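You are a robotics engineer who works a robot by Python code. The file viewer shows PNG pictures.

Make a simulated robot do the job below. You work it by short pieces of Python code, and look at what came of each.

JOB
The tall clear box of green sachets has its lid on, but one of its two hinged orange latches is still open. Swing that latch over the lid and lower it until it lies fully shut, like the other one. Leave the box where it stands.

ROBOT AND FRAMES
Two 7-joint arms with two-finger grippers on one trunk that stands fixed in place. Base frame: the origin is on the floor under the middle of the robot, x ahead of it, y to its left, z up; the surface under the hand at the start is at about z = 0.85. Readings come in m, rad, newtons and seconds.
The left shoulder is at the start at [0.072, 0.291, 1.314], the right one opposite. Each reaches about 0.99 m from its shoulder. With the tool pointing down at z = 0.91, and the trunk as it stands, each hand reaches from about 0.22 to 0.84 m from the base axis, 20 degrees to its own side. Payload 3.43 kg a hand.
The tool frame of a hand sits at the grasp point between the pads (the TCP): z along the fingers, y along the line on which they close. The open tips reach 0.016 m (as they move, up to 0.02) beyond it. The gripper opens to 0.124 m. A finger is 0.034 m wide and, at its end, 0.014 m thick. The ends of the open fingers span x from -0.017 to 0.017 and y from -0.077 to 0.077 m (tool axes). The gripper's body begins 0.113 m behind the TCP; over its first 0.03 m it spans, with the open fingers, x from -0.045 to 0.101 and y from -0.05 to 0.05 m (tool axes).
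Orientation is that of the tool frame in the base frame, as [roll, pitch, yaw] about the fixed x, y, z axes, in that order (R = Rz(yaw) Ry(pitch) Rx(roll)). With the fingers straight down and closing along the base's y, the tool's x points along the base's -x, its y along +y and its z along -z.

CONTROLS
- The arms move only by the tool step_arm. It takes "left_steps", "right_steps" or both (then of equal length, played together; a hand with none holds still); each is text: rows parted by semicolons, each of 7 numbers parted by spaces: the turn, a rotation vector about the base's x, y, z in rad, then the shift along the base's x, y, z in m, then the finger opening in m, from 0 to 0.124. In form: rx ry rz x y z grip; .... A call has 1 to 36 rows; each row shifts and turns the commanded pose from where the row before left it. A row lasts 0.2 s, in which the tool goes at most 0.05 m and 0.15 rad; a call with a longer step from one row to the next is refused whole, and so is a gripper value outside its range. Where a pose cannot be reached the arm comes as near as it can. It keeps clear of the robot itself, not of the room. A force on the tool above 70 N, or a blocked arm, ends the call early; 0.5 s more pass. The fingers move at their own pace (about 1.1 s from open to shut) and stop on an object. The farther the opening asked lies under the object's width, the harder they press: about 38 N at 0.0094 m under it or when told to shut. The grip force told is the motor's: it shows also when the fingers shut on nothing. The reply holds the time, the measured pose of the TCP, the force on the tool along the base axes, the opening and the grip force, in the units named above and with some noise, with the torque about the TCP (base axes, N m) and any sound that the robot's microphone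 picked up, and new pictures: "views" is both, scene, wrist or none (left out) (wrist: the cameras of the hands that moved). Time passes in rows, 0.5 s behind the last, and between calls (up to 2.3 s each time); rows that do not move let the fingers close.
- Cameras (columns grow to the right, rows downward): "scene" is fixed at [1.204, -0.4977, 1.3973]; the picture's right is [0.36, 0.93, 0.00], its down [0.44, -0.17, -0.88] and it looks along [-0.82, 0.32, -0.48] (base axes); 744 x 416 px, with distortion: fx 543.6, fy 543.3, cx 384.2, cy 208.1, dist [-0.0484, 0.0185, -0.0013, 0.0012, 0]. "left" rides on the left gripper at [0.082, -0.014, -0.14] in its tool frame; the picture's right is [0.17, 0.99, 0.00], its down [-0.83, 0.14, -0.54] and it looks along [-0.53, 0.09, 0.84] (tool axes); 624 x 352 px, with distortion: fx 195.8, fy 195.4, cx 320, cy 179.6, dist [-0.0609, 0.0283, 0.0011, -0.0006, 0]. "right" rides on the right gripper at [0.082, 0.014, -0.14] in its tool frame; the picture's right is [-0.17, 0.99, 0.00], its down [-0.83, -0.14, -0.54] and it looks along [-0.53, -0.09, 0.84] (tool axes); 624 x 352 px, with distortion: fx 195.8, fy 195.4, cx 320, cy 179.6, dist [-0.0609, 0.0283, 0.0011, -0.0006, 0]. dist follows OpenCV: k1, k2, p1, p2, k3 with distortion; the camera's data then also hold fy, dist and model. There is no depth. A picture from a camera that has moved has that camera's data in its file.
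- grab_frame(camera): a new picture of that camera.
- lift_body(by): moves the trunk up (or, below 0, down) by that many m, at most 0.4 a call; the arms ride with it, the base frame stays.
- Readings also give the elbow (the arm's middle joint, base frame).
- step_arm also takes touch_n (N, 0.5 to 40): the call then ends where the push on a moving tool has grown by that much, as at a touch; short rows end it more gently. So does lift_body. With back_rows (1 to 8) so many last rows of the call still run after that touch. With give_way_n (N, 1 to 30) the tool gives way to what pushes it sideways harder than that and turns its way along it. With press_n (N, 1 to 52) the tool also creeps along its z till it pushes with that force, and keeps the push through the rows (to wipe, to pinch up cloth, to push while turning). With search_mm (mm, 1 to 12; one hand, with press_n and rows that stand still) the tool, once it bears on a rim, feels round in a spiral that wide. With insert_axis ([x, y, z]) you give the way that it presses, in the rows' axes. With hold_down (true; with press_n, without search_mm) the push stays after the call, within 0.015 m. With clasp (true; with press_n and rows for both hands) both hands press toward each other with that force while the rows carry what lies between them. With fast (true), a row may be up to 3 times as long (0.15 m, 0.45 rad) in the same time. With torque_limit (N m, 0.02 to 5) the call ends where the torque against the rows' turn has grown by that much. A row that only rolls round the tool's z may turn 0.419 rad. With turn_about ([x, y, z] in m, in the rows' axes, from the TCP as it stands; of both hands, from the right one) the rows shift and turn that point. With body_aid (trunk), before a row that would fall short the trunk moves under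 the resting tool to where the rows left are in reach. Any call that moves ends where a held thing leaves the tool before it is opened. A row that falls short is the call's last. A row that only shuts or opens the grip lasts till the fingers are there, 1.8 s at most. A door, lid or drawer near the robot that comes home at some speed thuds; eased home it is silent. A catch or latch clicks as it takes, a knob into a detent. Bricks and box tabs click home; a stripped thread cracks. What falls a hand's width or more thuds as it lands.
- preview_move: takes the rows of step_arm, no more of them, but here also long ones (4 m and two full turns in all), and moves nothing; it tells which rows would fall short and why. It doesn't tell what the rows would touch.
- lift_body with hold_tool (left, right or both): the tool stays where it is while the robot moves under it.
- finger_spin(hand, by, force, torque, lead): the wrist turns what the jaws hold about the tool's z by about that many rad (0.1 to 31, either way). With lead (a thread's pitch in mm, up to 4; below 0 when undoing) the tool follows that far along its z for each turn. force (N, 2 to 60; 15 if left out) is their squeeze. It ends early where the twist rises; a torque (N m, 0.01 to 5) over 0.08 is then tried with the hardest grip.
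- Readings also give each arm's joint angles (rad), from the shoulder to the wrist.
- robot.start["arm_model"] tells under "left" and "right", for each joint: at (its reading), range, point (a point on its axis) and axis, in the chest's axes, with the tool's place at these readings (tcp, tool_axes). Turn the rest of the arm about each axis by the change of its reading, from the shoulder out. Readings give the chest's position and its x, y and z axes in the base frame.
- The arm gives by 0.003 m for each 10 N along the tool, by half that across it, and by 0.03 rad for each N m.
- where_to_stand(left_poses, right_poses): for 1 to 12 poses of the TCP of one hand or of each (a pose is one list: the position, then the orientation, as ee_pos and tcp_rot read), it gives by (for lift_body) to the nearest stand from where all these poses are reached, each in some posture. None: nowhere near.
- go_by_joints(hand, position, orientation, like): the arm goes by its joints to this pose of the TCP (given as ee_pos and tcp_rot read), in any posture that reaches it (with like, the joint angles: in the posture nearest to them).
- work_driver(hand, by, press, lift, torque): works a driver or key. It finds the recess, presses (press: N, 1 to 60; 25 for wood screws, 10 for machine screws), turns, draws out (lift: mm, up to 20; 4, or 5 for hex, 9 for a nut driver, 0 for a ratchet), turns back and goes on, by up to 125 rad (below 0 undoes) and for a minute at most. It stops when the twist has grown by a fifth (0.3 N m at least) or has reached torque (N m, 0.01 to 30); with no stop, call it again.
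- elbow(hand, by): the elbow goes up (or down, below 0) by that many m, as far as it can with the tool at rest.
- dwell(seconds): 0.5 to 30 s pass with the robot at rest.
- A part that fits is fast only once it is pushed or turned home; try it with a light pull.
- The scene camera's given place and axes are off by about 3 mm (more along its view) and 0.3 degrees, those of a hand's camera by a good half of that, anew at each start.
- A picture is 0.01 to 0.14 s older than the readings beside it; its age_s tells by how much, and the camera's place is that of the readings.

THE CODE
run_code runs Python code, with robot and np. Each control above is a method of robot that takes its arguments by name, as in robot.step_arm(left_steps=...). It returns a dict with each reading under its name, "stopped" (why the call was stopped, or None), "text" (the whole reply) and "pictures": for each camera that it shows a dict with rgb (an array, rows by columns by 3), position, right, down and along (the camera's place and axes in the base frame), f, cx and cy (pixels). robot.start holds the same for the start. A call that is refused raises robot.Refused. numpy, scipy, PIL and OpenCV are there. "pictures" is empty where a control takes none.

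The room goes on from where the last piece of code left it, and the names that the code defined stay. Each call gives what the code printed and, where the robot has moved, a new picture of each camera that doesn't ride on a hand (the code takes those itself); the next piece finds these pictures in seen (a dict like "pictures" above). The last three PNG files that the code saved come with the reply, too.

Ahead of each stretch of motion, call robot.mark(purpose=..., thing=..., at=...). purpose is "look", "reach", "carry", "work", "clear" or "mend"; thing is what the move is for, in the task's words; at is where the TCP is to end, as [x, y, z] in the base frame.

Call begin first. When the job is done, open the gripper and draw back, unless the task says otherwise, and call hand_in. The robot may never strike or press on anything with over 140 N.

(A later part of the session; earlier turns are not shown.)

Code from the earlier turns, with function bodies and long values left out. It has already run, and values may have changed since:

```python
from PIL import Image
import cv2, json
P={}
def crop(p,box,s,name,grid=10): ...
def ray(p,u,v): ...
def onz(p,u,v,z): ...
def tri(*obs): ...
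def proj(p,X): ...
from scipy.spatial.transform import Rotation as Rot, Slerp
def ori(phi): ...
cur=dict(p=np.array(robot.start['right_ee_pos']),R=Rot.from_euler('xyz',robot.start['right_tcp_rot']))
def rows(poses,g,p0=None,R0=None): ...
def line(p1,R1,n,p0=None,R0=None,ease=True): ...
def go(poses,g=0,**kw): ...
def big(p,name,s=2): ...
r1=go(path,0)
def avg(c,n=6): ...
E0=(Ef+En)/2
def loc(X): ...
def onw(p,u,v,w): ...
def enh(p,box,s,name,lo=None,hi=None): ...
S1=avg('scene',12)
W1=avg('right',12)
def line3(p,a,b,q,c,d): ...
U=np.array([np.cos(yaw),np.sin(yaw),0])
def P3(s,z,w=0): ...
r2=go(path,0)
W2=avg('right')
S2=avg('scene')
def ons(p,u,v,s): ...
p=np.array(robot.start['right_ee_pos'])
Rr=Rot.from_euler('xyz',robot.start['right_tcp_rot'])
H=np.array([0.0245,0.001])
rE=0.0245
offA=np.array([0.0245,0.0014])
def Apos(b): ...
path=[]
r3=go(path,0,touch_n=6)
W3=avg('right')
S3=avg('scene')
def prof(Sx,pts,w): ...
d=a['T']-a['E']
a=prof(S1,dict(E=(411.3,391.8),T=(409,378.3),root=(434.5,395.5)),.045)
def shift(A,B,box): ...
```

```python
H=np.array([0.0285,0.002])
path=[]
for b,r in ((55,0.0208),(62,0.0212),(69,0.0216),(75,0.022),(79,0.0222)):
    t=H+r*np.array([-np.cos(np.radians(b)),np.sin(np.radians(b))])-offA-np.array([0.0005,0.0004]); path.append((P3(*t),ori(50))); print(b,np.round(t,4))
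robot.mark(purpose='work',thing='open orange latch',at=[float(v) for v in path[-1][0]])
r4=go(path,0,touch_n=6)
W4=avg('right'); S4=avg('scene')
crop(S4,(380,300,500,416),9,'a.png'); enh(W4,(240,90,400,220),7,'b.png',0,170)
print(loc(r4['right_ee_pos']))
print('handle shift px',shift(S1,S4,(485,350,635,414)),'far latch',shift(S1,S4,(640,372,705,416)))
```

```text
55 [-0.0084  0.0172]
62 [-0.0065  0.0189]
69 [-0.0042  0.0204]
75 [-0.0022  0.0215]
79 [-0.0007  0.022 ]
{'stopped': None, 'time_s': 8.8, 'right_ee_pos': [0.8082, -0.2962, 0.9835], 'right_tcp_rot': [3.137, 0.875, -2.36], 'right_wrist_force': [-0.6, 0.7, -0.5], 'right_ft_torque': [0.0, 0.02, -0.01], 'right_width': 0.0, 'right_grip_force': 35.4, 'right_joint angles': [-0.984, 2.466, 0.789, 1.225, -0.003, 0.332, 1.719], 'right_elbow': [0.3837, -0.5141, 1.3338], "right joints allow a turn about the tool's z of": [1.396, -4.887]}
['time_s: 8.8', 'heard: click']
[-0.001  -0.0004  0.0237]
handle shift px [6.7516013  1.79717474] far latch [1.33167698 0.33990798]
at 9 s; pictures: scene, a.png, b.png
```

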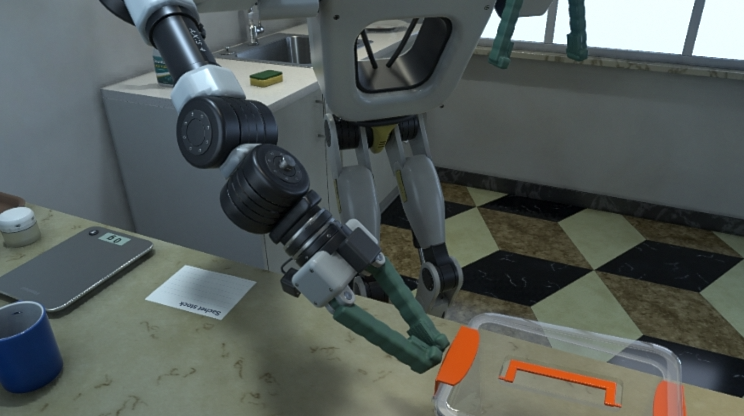

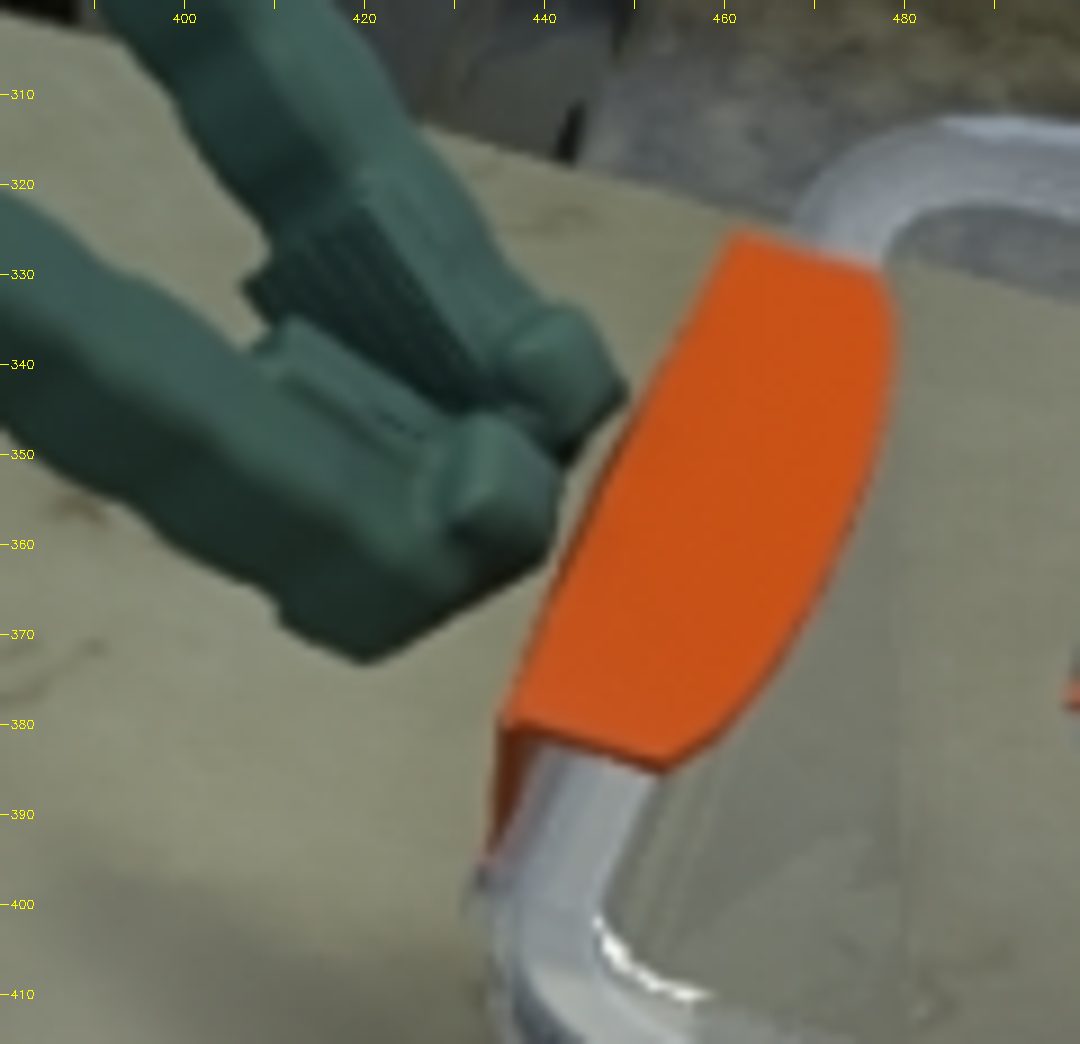

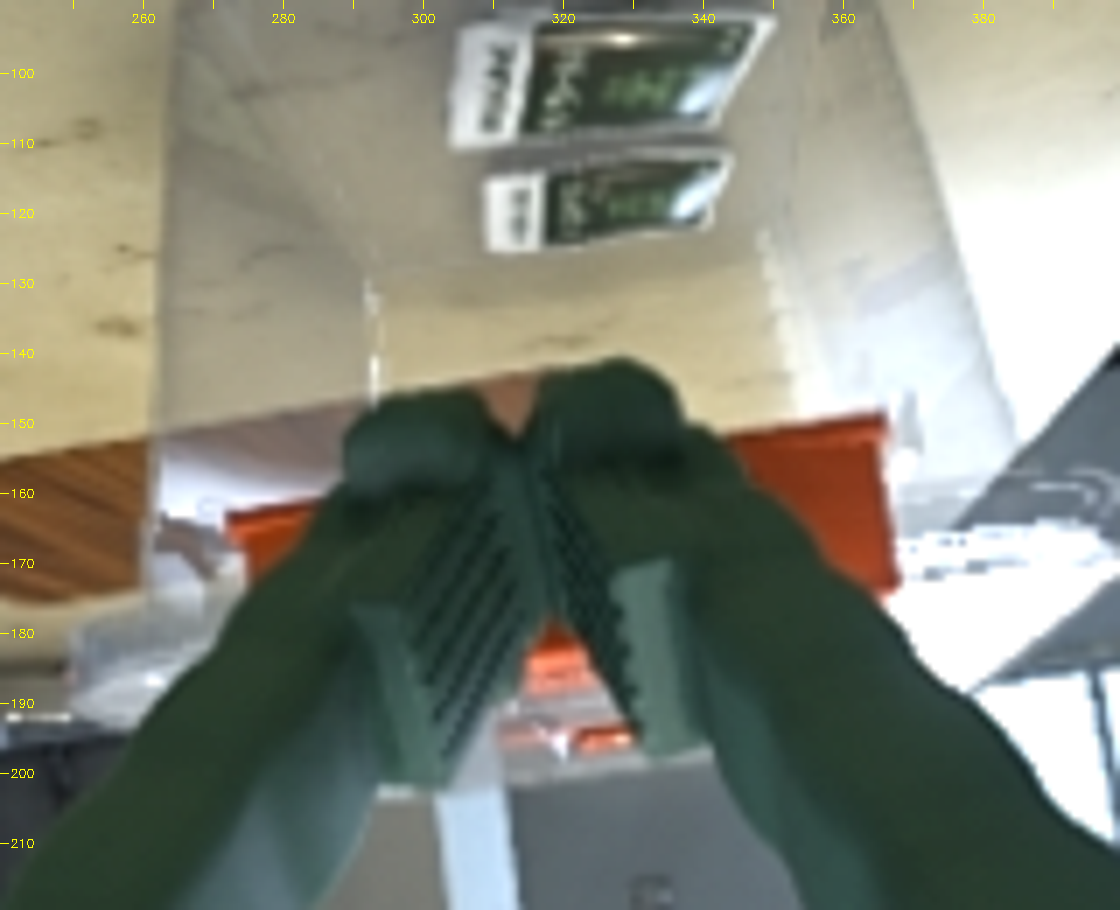

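```python
a=prof(S4,dict(E=(435.2,379.3),T=(453.5,384),low=(433.5,395)),.045); print(a)
d=a['T']-a['E']; print('hook angle',np.degrees(np.arctan2(d[2],d[0])),np.linalg.norm(d))
d=a['E']-a['low']; print('plate',np.degrees(np.arctan2(d[2],-d[0])))
a=prof(S4,dict(E=(461,325),T=(477,329)),-.045); print(a)
d=a['T']-a['E']; print('hook angle',np.degrees(np.arctan2(d[2],d[0])),np.linalg.norm(d))
a=prof(S1,dict(E=(679.3,383.3),T=(659,378.7)),-.045); print(a)
d=a['T']-a['E']; print('other hook angle',np.degrees(np.arctan2(d[2],-d[0])),np.linalg.norm(d))
L4=avg('left')
enh(S4,(410,300,720,416),4,'a.png',30,210); enh(S4,(610,330,710,416),10,'b.png',50,200); crop(L4,(160,185,275,280),9,'c.png')
```

```text
{'E': array([0.0266, 0.045 , 0.0333]), 'T': array([0.0454, 0.045 , 0.0346]), 'low': array([0.0259, 0.045 , 0.0109])}
hook angle 3.955645480384143 0.018844893207444827
plate 91.78991060824607
{'E': array([ 0.0263, -0.045 ,  0.032 ]), 'T': array([ 0.0447, -0.045 ,  0.0325])}
hook angle 1.5565674713398696 0.018406792224610995
{'E': array([ 0.2506, -0.045 ,  0.0326]), 'T': array([ 0.2321, -0.045 ,  0.0315])}
other hook angle -3.4027697710617484 0.01853267384917782
at 9 s; pictures: a.png, b.png, c.png
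```

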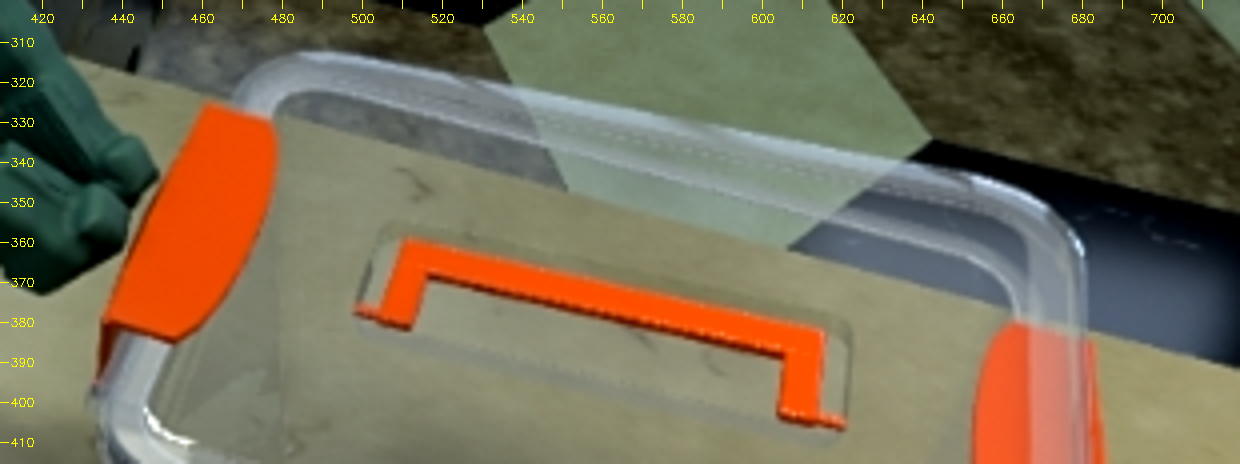

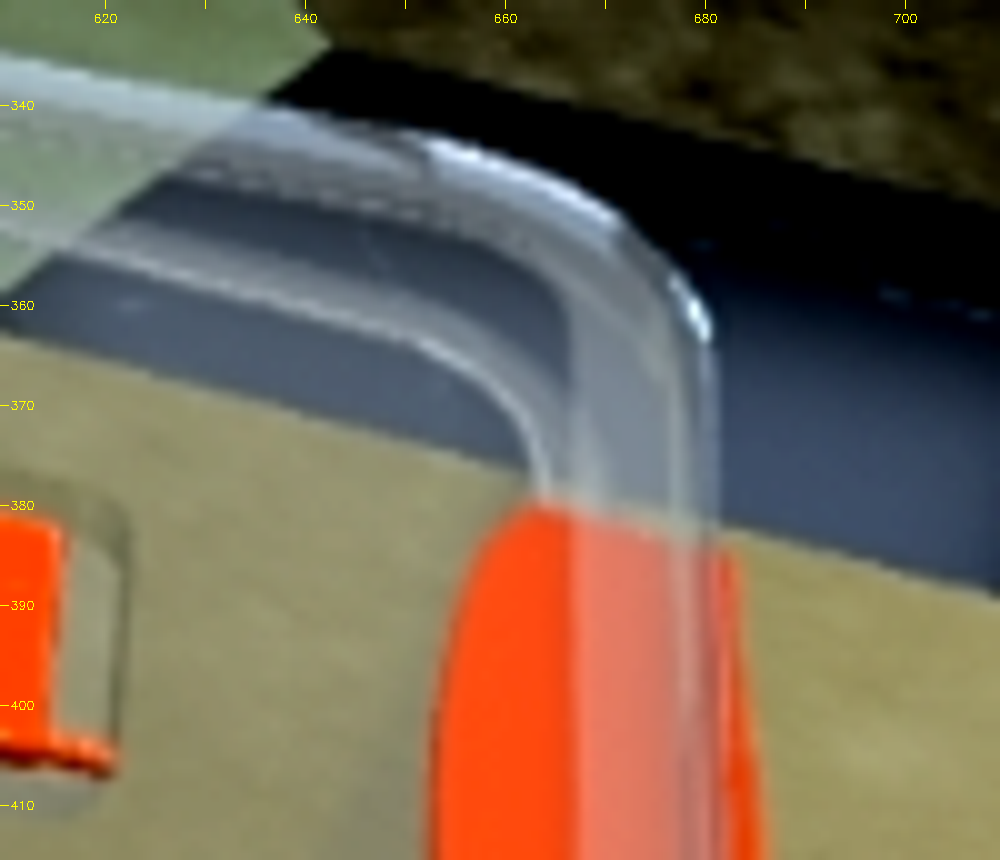

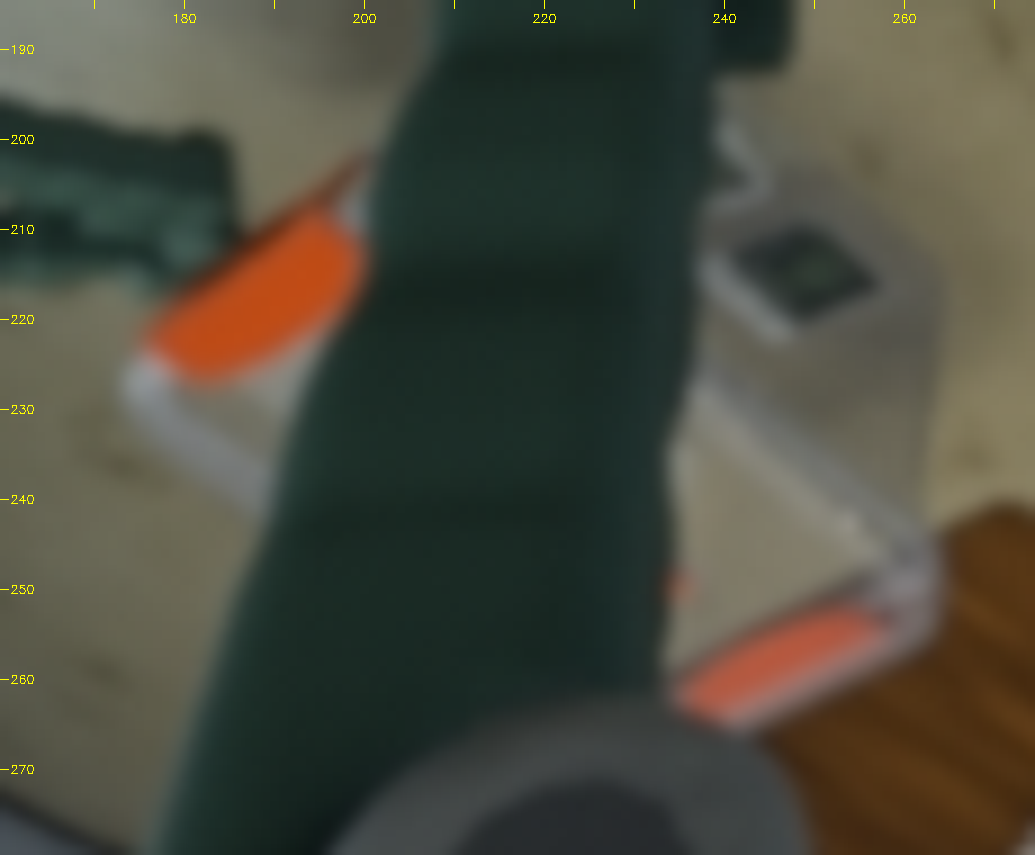

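```python
from scipy.ndimage import map_coordinates, gaussian_filter1d
S4=avg('scene',20)
def edgefit(p,a,b,chan,half=2.5,n=25):
    a=np.array(a,float);b=np.array(b,float); d=(b-a)/np.linalg.norm(b-a); nn=np.array([-d[1],d[0]])
    img=chan(p['rgb'].astype(float)); pts=[]; o=np.linspace(-half,half,51)
    for t in np.linspace(0,1,n):
        c=a+(b-a)*t; v=map_coordinates(img,[c[1]+o*nn[1],c[0]+o*nn[0]],order=3)
        g=np.abs(np.gradient(v))**2; pts.append(c+nn*(g*o).sum()/g.sum())
    pts=np.array(pts); m=pts.mean(0); v=np.linalg.svd(pts-m)[2][0]; v*=np.sign(v@d); L_=np.linalg.norm(b-a)/2
    return m-v*L_,m+v*L_
blue=lambda I:I[...,2]; rb=lambda I:I[...,0]-I[...,2]; red=lambda I:I[...,0]; gray=lambda I:I.mean(2)
def slope(p,e,w):
    A=onw(p,*e[0],w);B=onw(p,*e[1],w); d=B-A; return round(np.degrees(np.arctan2(d[2],d@U)),2),loc(A),loc(B)
print('near latch -w end',slope(S4,edgefit(S4,(462.5,325.3),(475,328.4),rb),-.045))
print('near latch +w end (top edge)',slope(S4,edgefit(S4,(439,380),(451.5,383.4),red,half=1.8),.045))
print('near latch +w end (under edge)',slope(S4,edgefit(S4,(441,382.3),(451.5,385),blue,half=1.8),.045))
print('far latch -w end S1',slope(S1,edgefit(S1,(660,378.9),(677.5,383),rb),-.045))
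print('far latch -w end S4',slope(S4,edgefit(S4,(664,380),(681,384),rb),-.045))
print('box rim',slope(S4,((500,322.8),(640,360.7)),-.072))
crop(S4,(425,315,490,405),12,'a.png')
W4=avg('right',12); enh(W4,(290,170,350,210),16,'b.png',0,255)
for s in(0.0255,): print('elbow',loc(ons(W4,319,181.7,s)))
print('tip',loc(ons(W4,319,188.5,0.051)))
```

```text
near latch -w end (np.float64(-1.33), array([ 0.028 , -0.045 ,  0.0319]), array([ 0.0423, -0.045 ,  0.0315]))
near latch +w end (top edge) (np.float64(-0.42), array([0.0306, 0.045 , 0.034 ]), array([0.0433, 0.045 , 0.0339]))
near latch +w end (under edge) (np.float64(1.76), array([0.0328, 0.045 , 0.0318]), array([0.0435, 0.045 , 0.0321]))
far latch -w end S1 (np.float64(3.86), array([ 0.2331, -0.045 ,  0.0314]), array([ 0.249 , -0.045 ,  0.0325]))
far latch -w end S4 (np.float64(4.21), array([ 0.2368, -0.045 ,  0.0313]), array([ 0.2522, -0.045 ,  0.0324]))
box rim (np.float64(-0.65), array([ 0.0649, -0.072 ,  0.0271]), array([ 0.215 , -0.072 ,  0.0254]))
elbow [0.0255 0.0027 0.0263]
tip [0.051  0.0062 0.0306]
at 9 s; pictures: a.png, b.png
```

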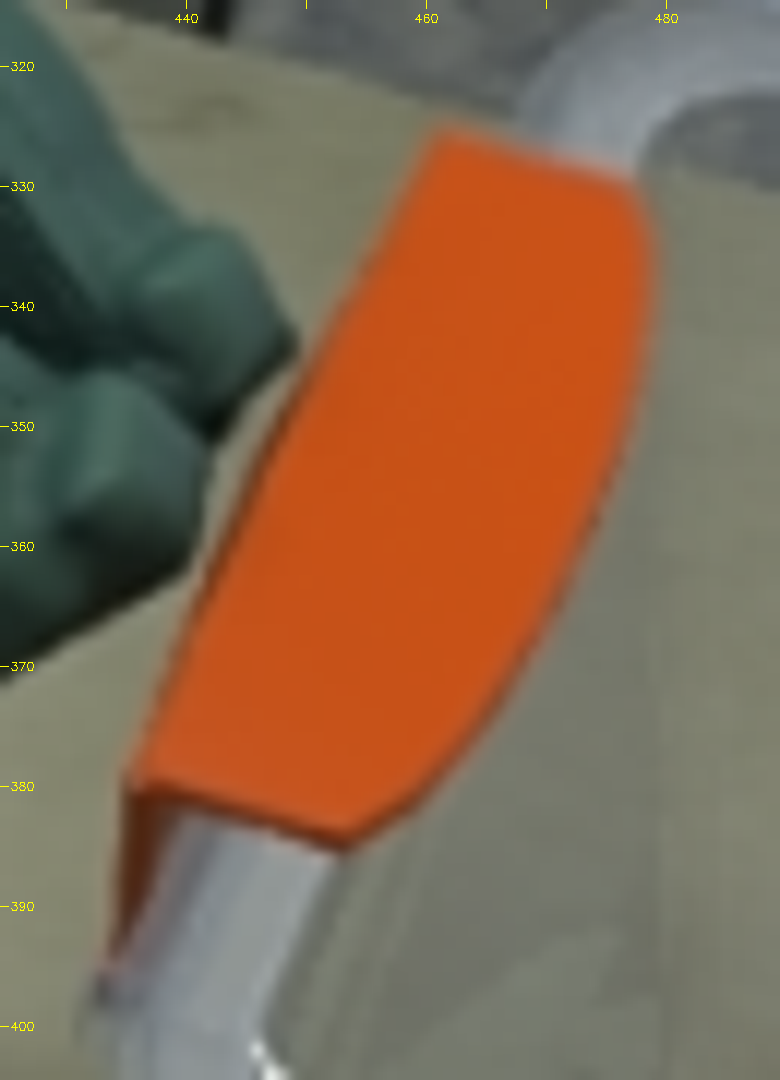

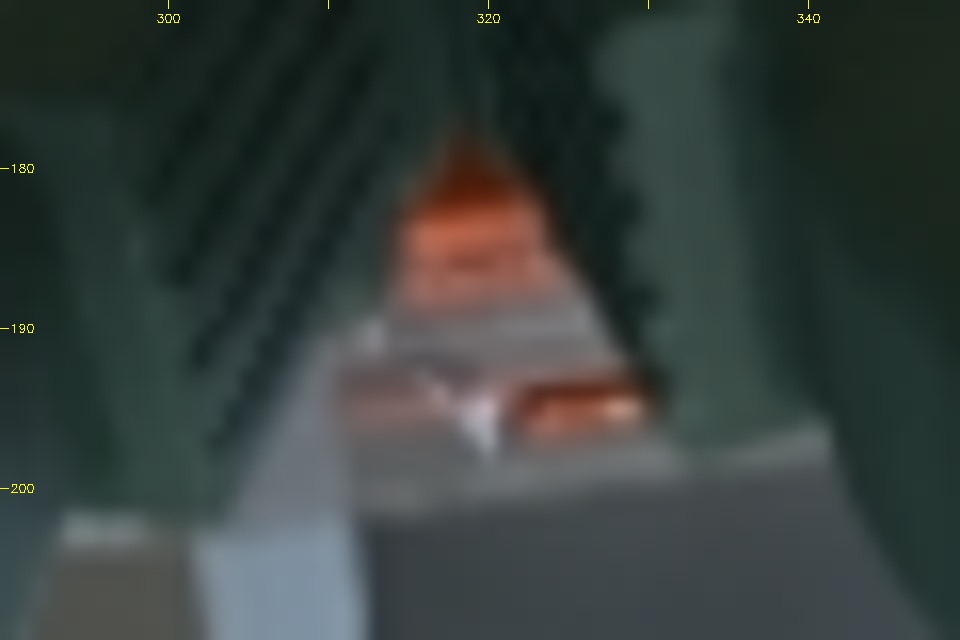

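```python
pts=[(-0.001,0.027),(0.0005,0.035),(0.006,0.046),(0.016,0.057),(0.028,0.0615),(0.037,0.060),(0.040,0.0565),(0.0405,0.054)]
pts+=[(0.0405+0.0001*i,0.054-0.0008*i) for i in range(1,11)]
path=[(P3(*t),ori(50)) for t in pts]
print(robot.preview_move(right_steps=rows(path,0))['text'])
robot.mark(purpose='work',thing='open orange latch',at=[float(v) for v in P3(0.041,0.050)])
r5=go(path,0,touch_n=4.5)
W5=avg('right'); S5=avg('scene',12)
crop(S5,(400,280,520,416),8,'a.png'); enh(W5,(240,80,400,210),7,'b.png',0,200)
print(loc(r5['right_ee_pos']))
print('handle shift px',shift(S4,S5,(490,350,640,414)),'far latch',shift(S4,S5,(640,372,705,416)))
```

```text
every row is in reach
{'stopped': "stopped in row 18 (right hand): the force on the tool changed by as much as was asked; the commanded pose now lies on the row's line, as far along as the tool got", 'time_s': 14.4, 'right_ee_pos': [0.8371, -0.2654, 1.0103], 'right_tcp_rot': [3.137, 0.875, -2.36], 'right_wrist_force': [-0.3, 0.5, 0.8], 'right_ft_torque': [0.01, 0.01, 0.02], 'right_width': 0.0, 'right_grip_force': 35.8, 'right_joint angles': [-0.97, 2.552, 0.82, 1.14, -0.049, 0.365, 1.768], 'right_elbow': [0.4036, -0.4861, 1.3413], "right joints allow a turn about the tool's z of": [1.571, -4.712]}
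['time_s: 14.4', "stopped in row 18 (right hand): the force on the tool changed by as much as was asked; the commanded pose now lies on the row's line, as far along as the tool got"]
[ 0.0413 -0.0017  0.0505]
handle shift px [0.17529939 0.009097  ] far latch [0.13390416 0.07884356]
at 14 s; pictures: scene, a.png, b.png
```

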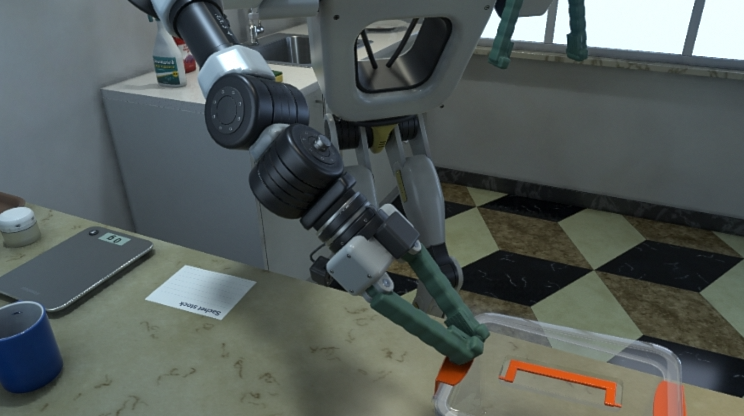

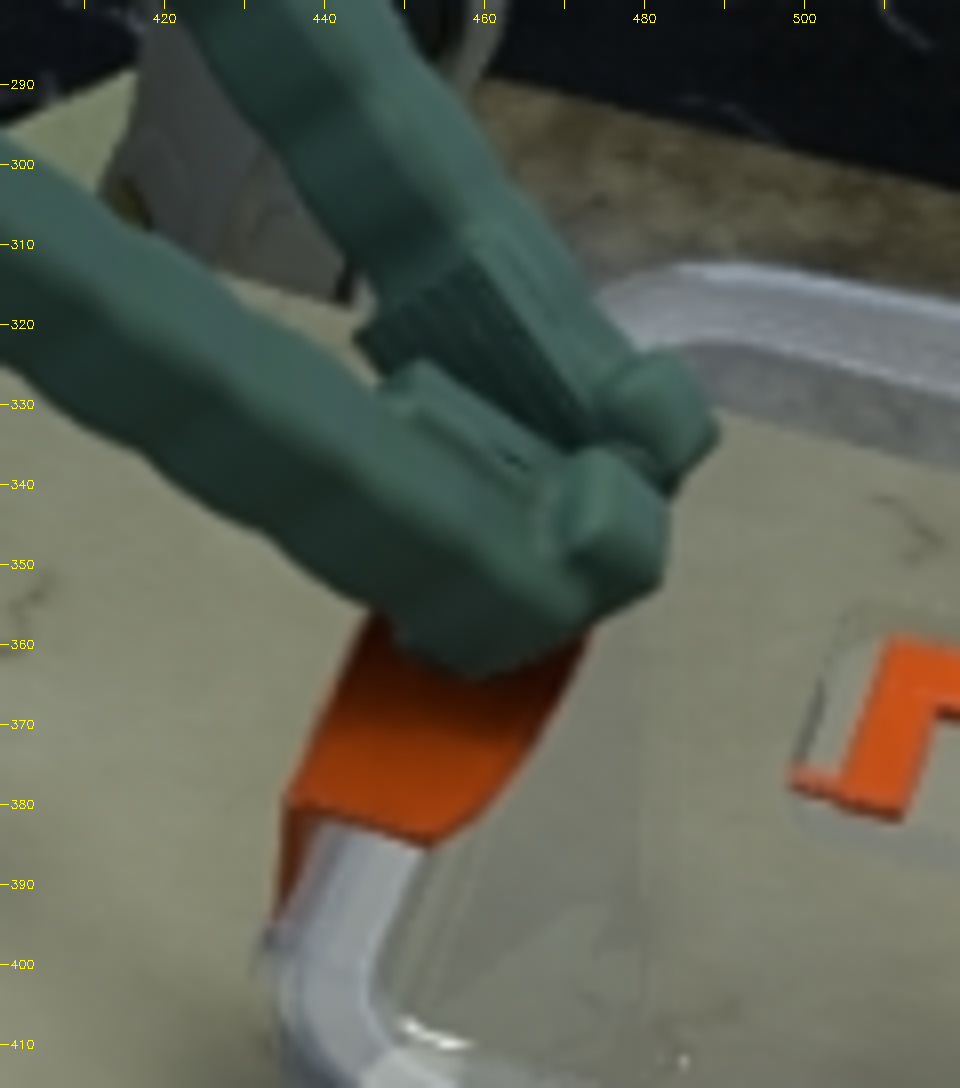

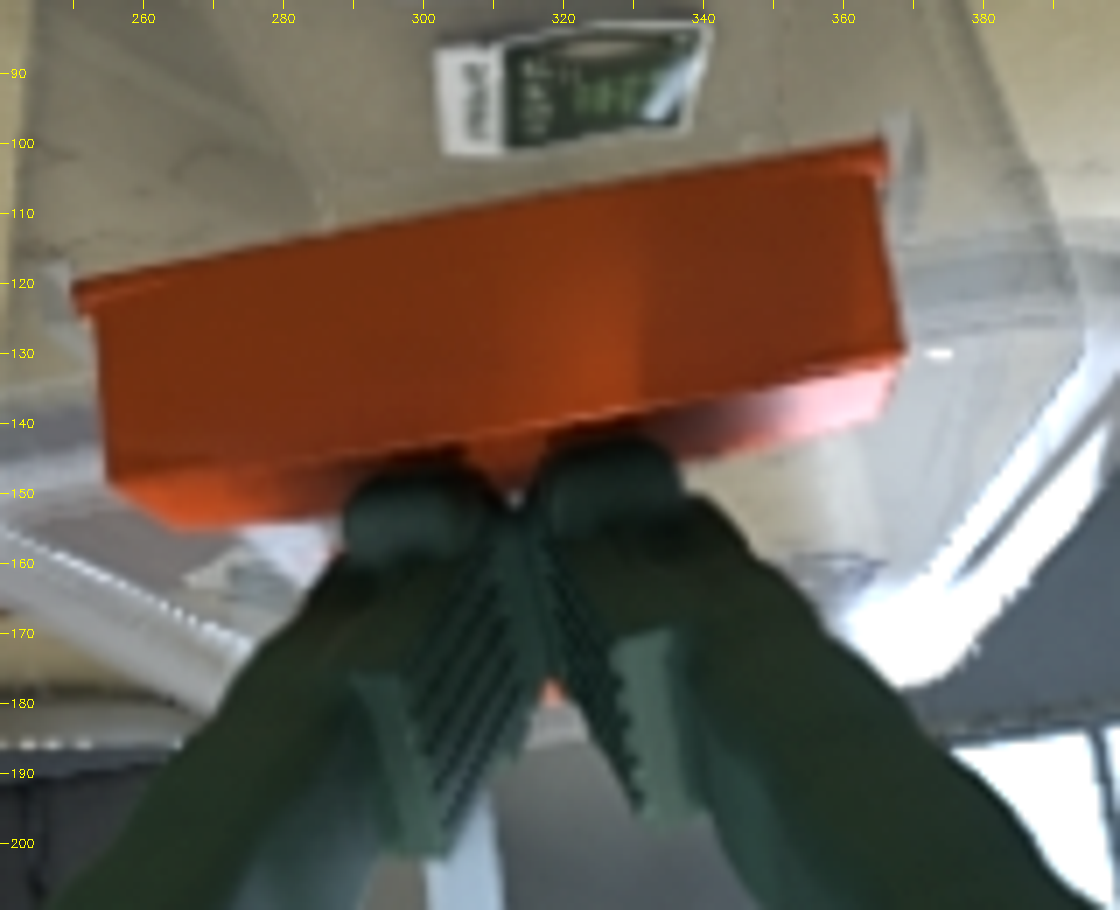

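```python
for n,Sx in (('before',S4),('after',S5)):
    print(n,slope(Sx,edgefit(Sx,(439,380),(451.5,383.4),red,half=1.8),.045),slope(Sx,edgefit(Sx,(441,382.3),(451.5,385),blue,half=1.8),.045))
    print('  tip edge',edgefit(Sx,(456,383.5),(462,378),rb),' outer',edgefit(Sx,(436,378),(439,371),rb))
print(tri((S5,435.2,379.3),(W5,254.8,148.5)),tri((S5,453.6,384),(W5,264.5,155)))
```

```text
before (np.float64(-0.42), array([0.0306, 0.045 , 0.034 ]), array([0.0433, 0.045 , 0.0339])) (np.float64(1.76), array([0.0328, 0.045 , 0.0318]), array([0.0435, 0.045 , 0.0321]))
  tip edge (array([455.97956602, 383.47502748]), array([462.14098187, 378.1564793 ]))  outer (array([435.70488027, 377.87329084]), array([438.77835803, 370.90523986]))
after (np.float64(-2.49), array([0.0306, 0.045 , 0.0339]), array([0.0432, 0.045 , 0.0333])) (np.float64(0.64), array([0.0328, 0.045 , 0.032 ]), array([0.0435, 0.045 , 0.0321]))
  tip edge (array([456.01557826, 383.51184628]), array([462.23781029, 378.2645776 ]))  outer (array([435.87538883, 377.94176283]), array([439.20988986, 371.09478518]))
(array([ 0.85671256, -0.30950776,  0.98725433]), [0.0032, 0.0032]) (array([ 0.86993857, -0.29577387,  0.98799177]), [0.0033, 0.0033])
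at 14 s; pictures: none, as the robot has not moved
```

```python
p0=cur['p'].copy(); p1=P3(0.032,0.095); p2=P3(-0.075,0.155)
n=9; t=np.arange(1,n+1)/n; t=0.3*t+0.7*(3*t*t-2*t**3)
sl=Slerp([0,1],Rot.concatenate([cur['R'],ori(50)]))
path=[((1-k)**2*p0+2*k*(1-k)*p1+k*k*p2, sl(min(k,1))) for k in t]
g=[0,0]+[0.124]*7
print(robot.preview_move(right_steps=rows(path,g))['text'])
robot.mark(purpose='clear',thing='shut orange latch',at=[float(v) for v in p2])
r6=go(path,g)
W6=avg('right'); S6=avg('scene',12)
crop(S6,(410,300,720,416),4,'a.png'); crop(W6,(230,20,410,170),6,'b.png')
print('near -w',slope(S6,edgefit(S6,(462.5,325.3),(475,328.4),rb),-.045))
print('near +w',slope(S6,edgefit(S6,(439,380),(451.5,383.4),red,half=1.8),.045))
print('far',slope(S6,edgefit(S6,(664,380),(681,384),rb),-.045))
print('handle shift px',shift(S4,S6,(490,350,640,414)))
```

```text
every row is in reach
{'stopped': None, 'time_s': 16.7, 'right_ee_pos': [0.7567, -0.3467, 1.1128], 'right_tcp_rot': [-3.131, 0.872, -2.35], 'right_wrist_force': [-0.6, 0.0, 0.0], 'right_ft_torque': [0.02, -0.03, -0.02], 'right_width': 0.1242, 'right_grip_force': 0.1, 'right_joint angles': [-0.623, 2.258, 0.719, 1.499, -0.199, 0.38, 1.691], 'right_elbow': [0.3141, -0.5754, 1.4155], "right joints allow a turn about the tool's z of": [1.571, -5.061]}
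['time_s: 16.7']
near -w (np.float64(-1.69), array([ 0.028, -0.045,  0.032]), array([ 0.0423, -0.045 ,  0.0316]))
near +w (np.float64(-1.19), array([0.0306, 0.045 , 0.0342]), array([0.0433, 0.045 , 0.0339]))
far (np.float64(3.97), array([ 0.2368, -0.045 ,  0.0312]), array([ 0.2522, -0.045 ,  0.0323]))
handle shift px [ 0.01152892 -0.01107173]
at 17 s; pictures: scene, a.png, b.png
```

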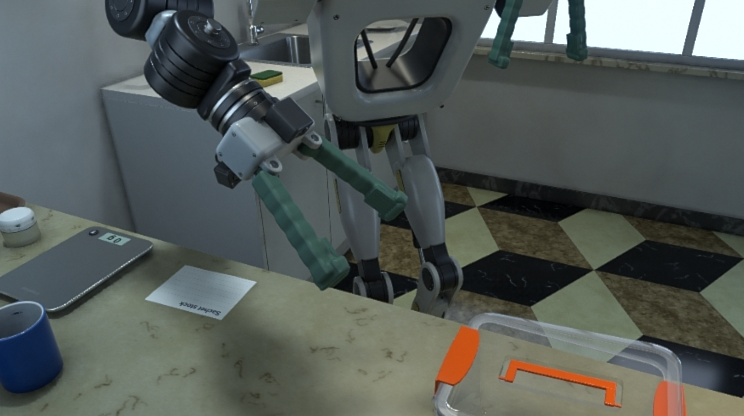

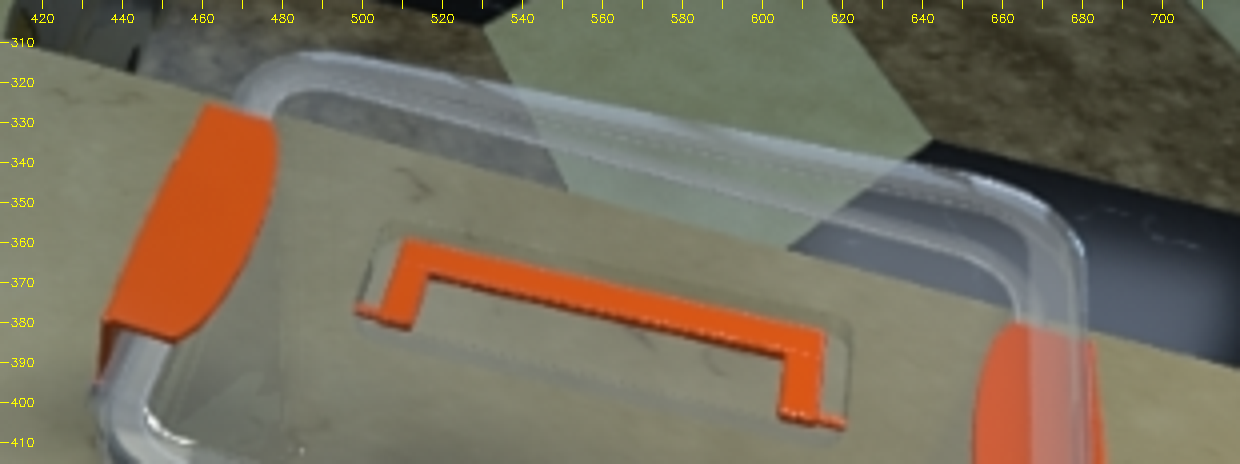

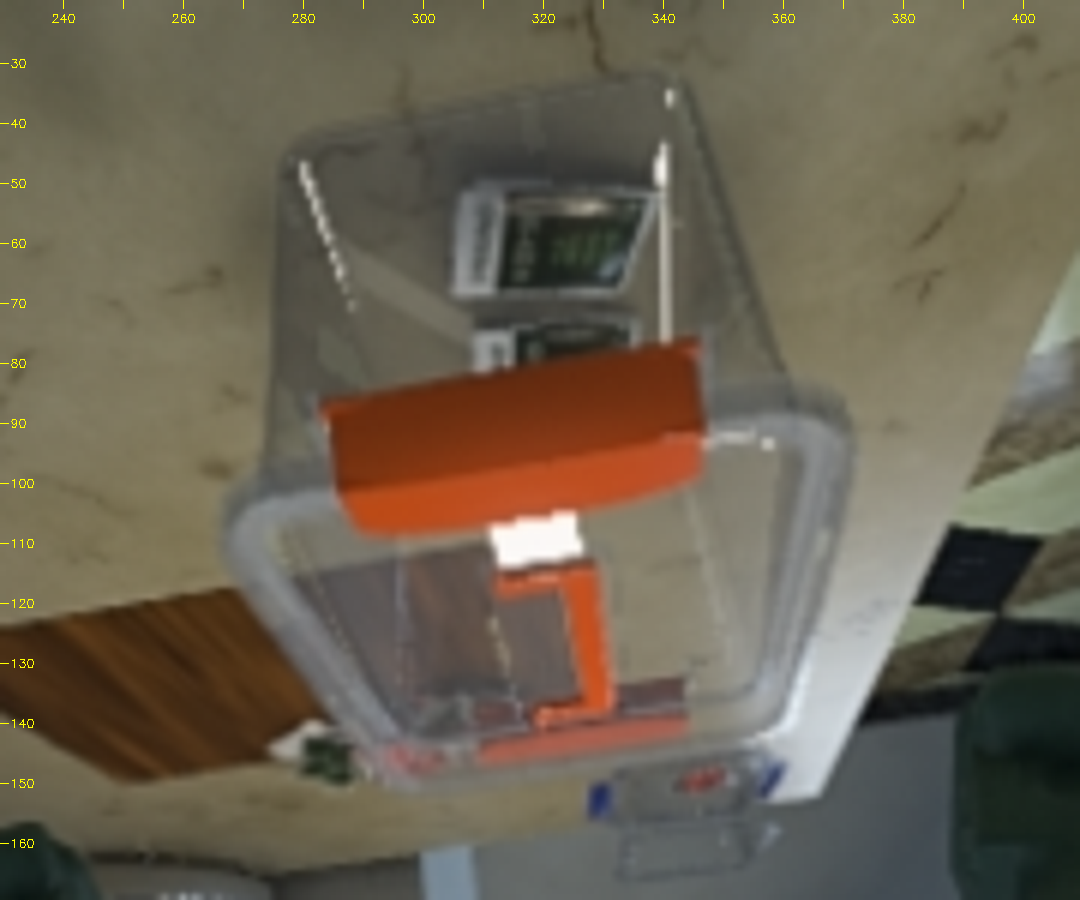

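Request:
hand_in()

```text
Handed in.
```

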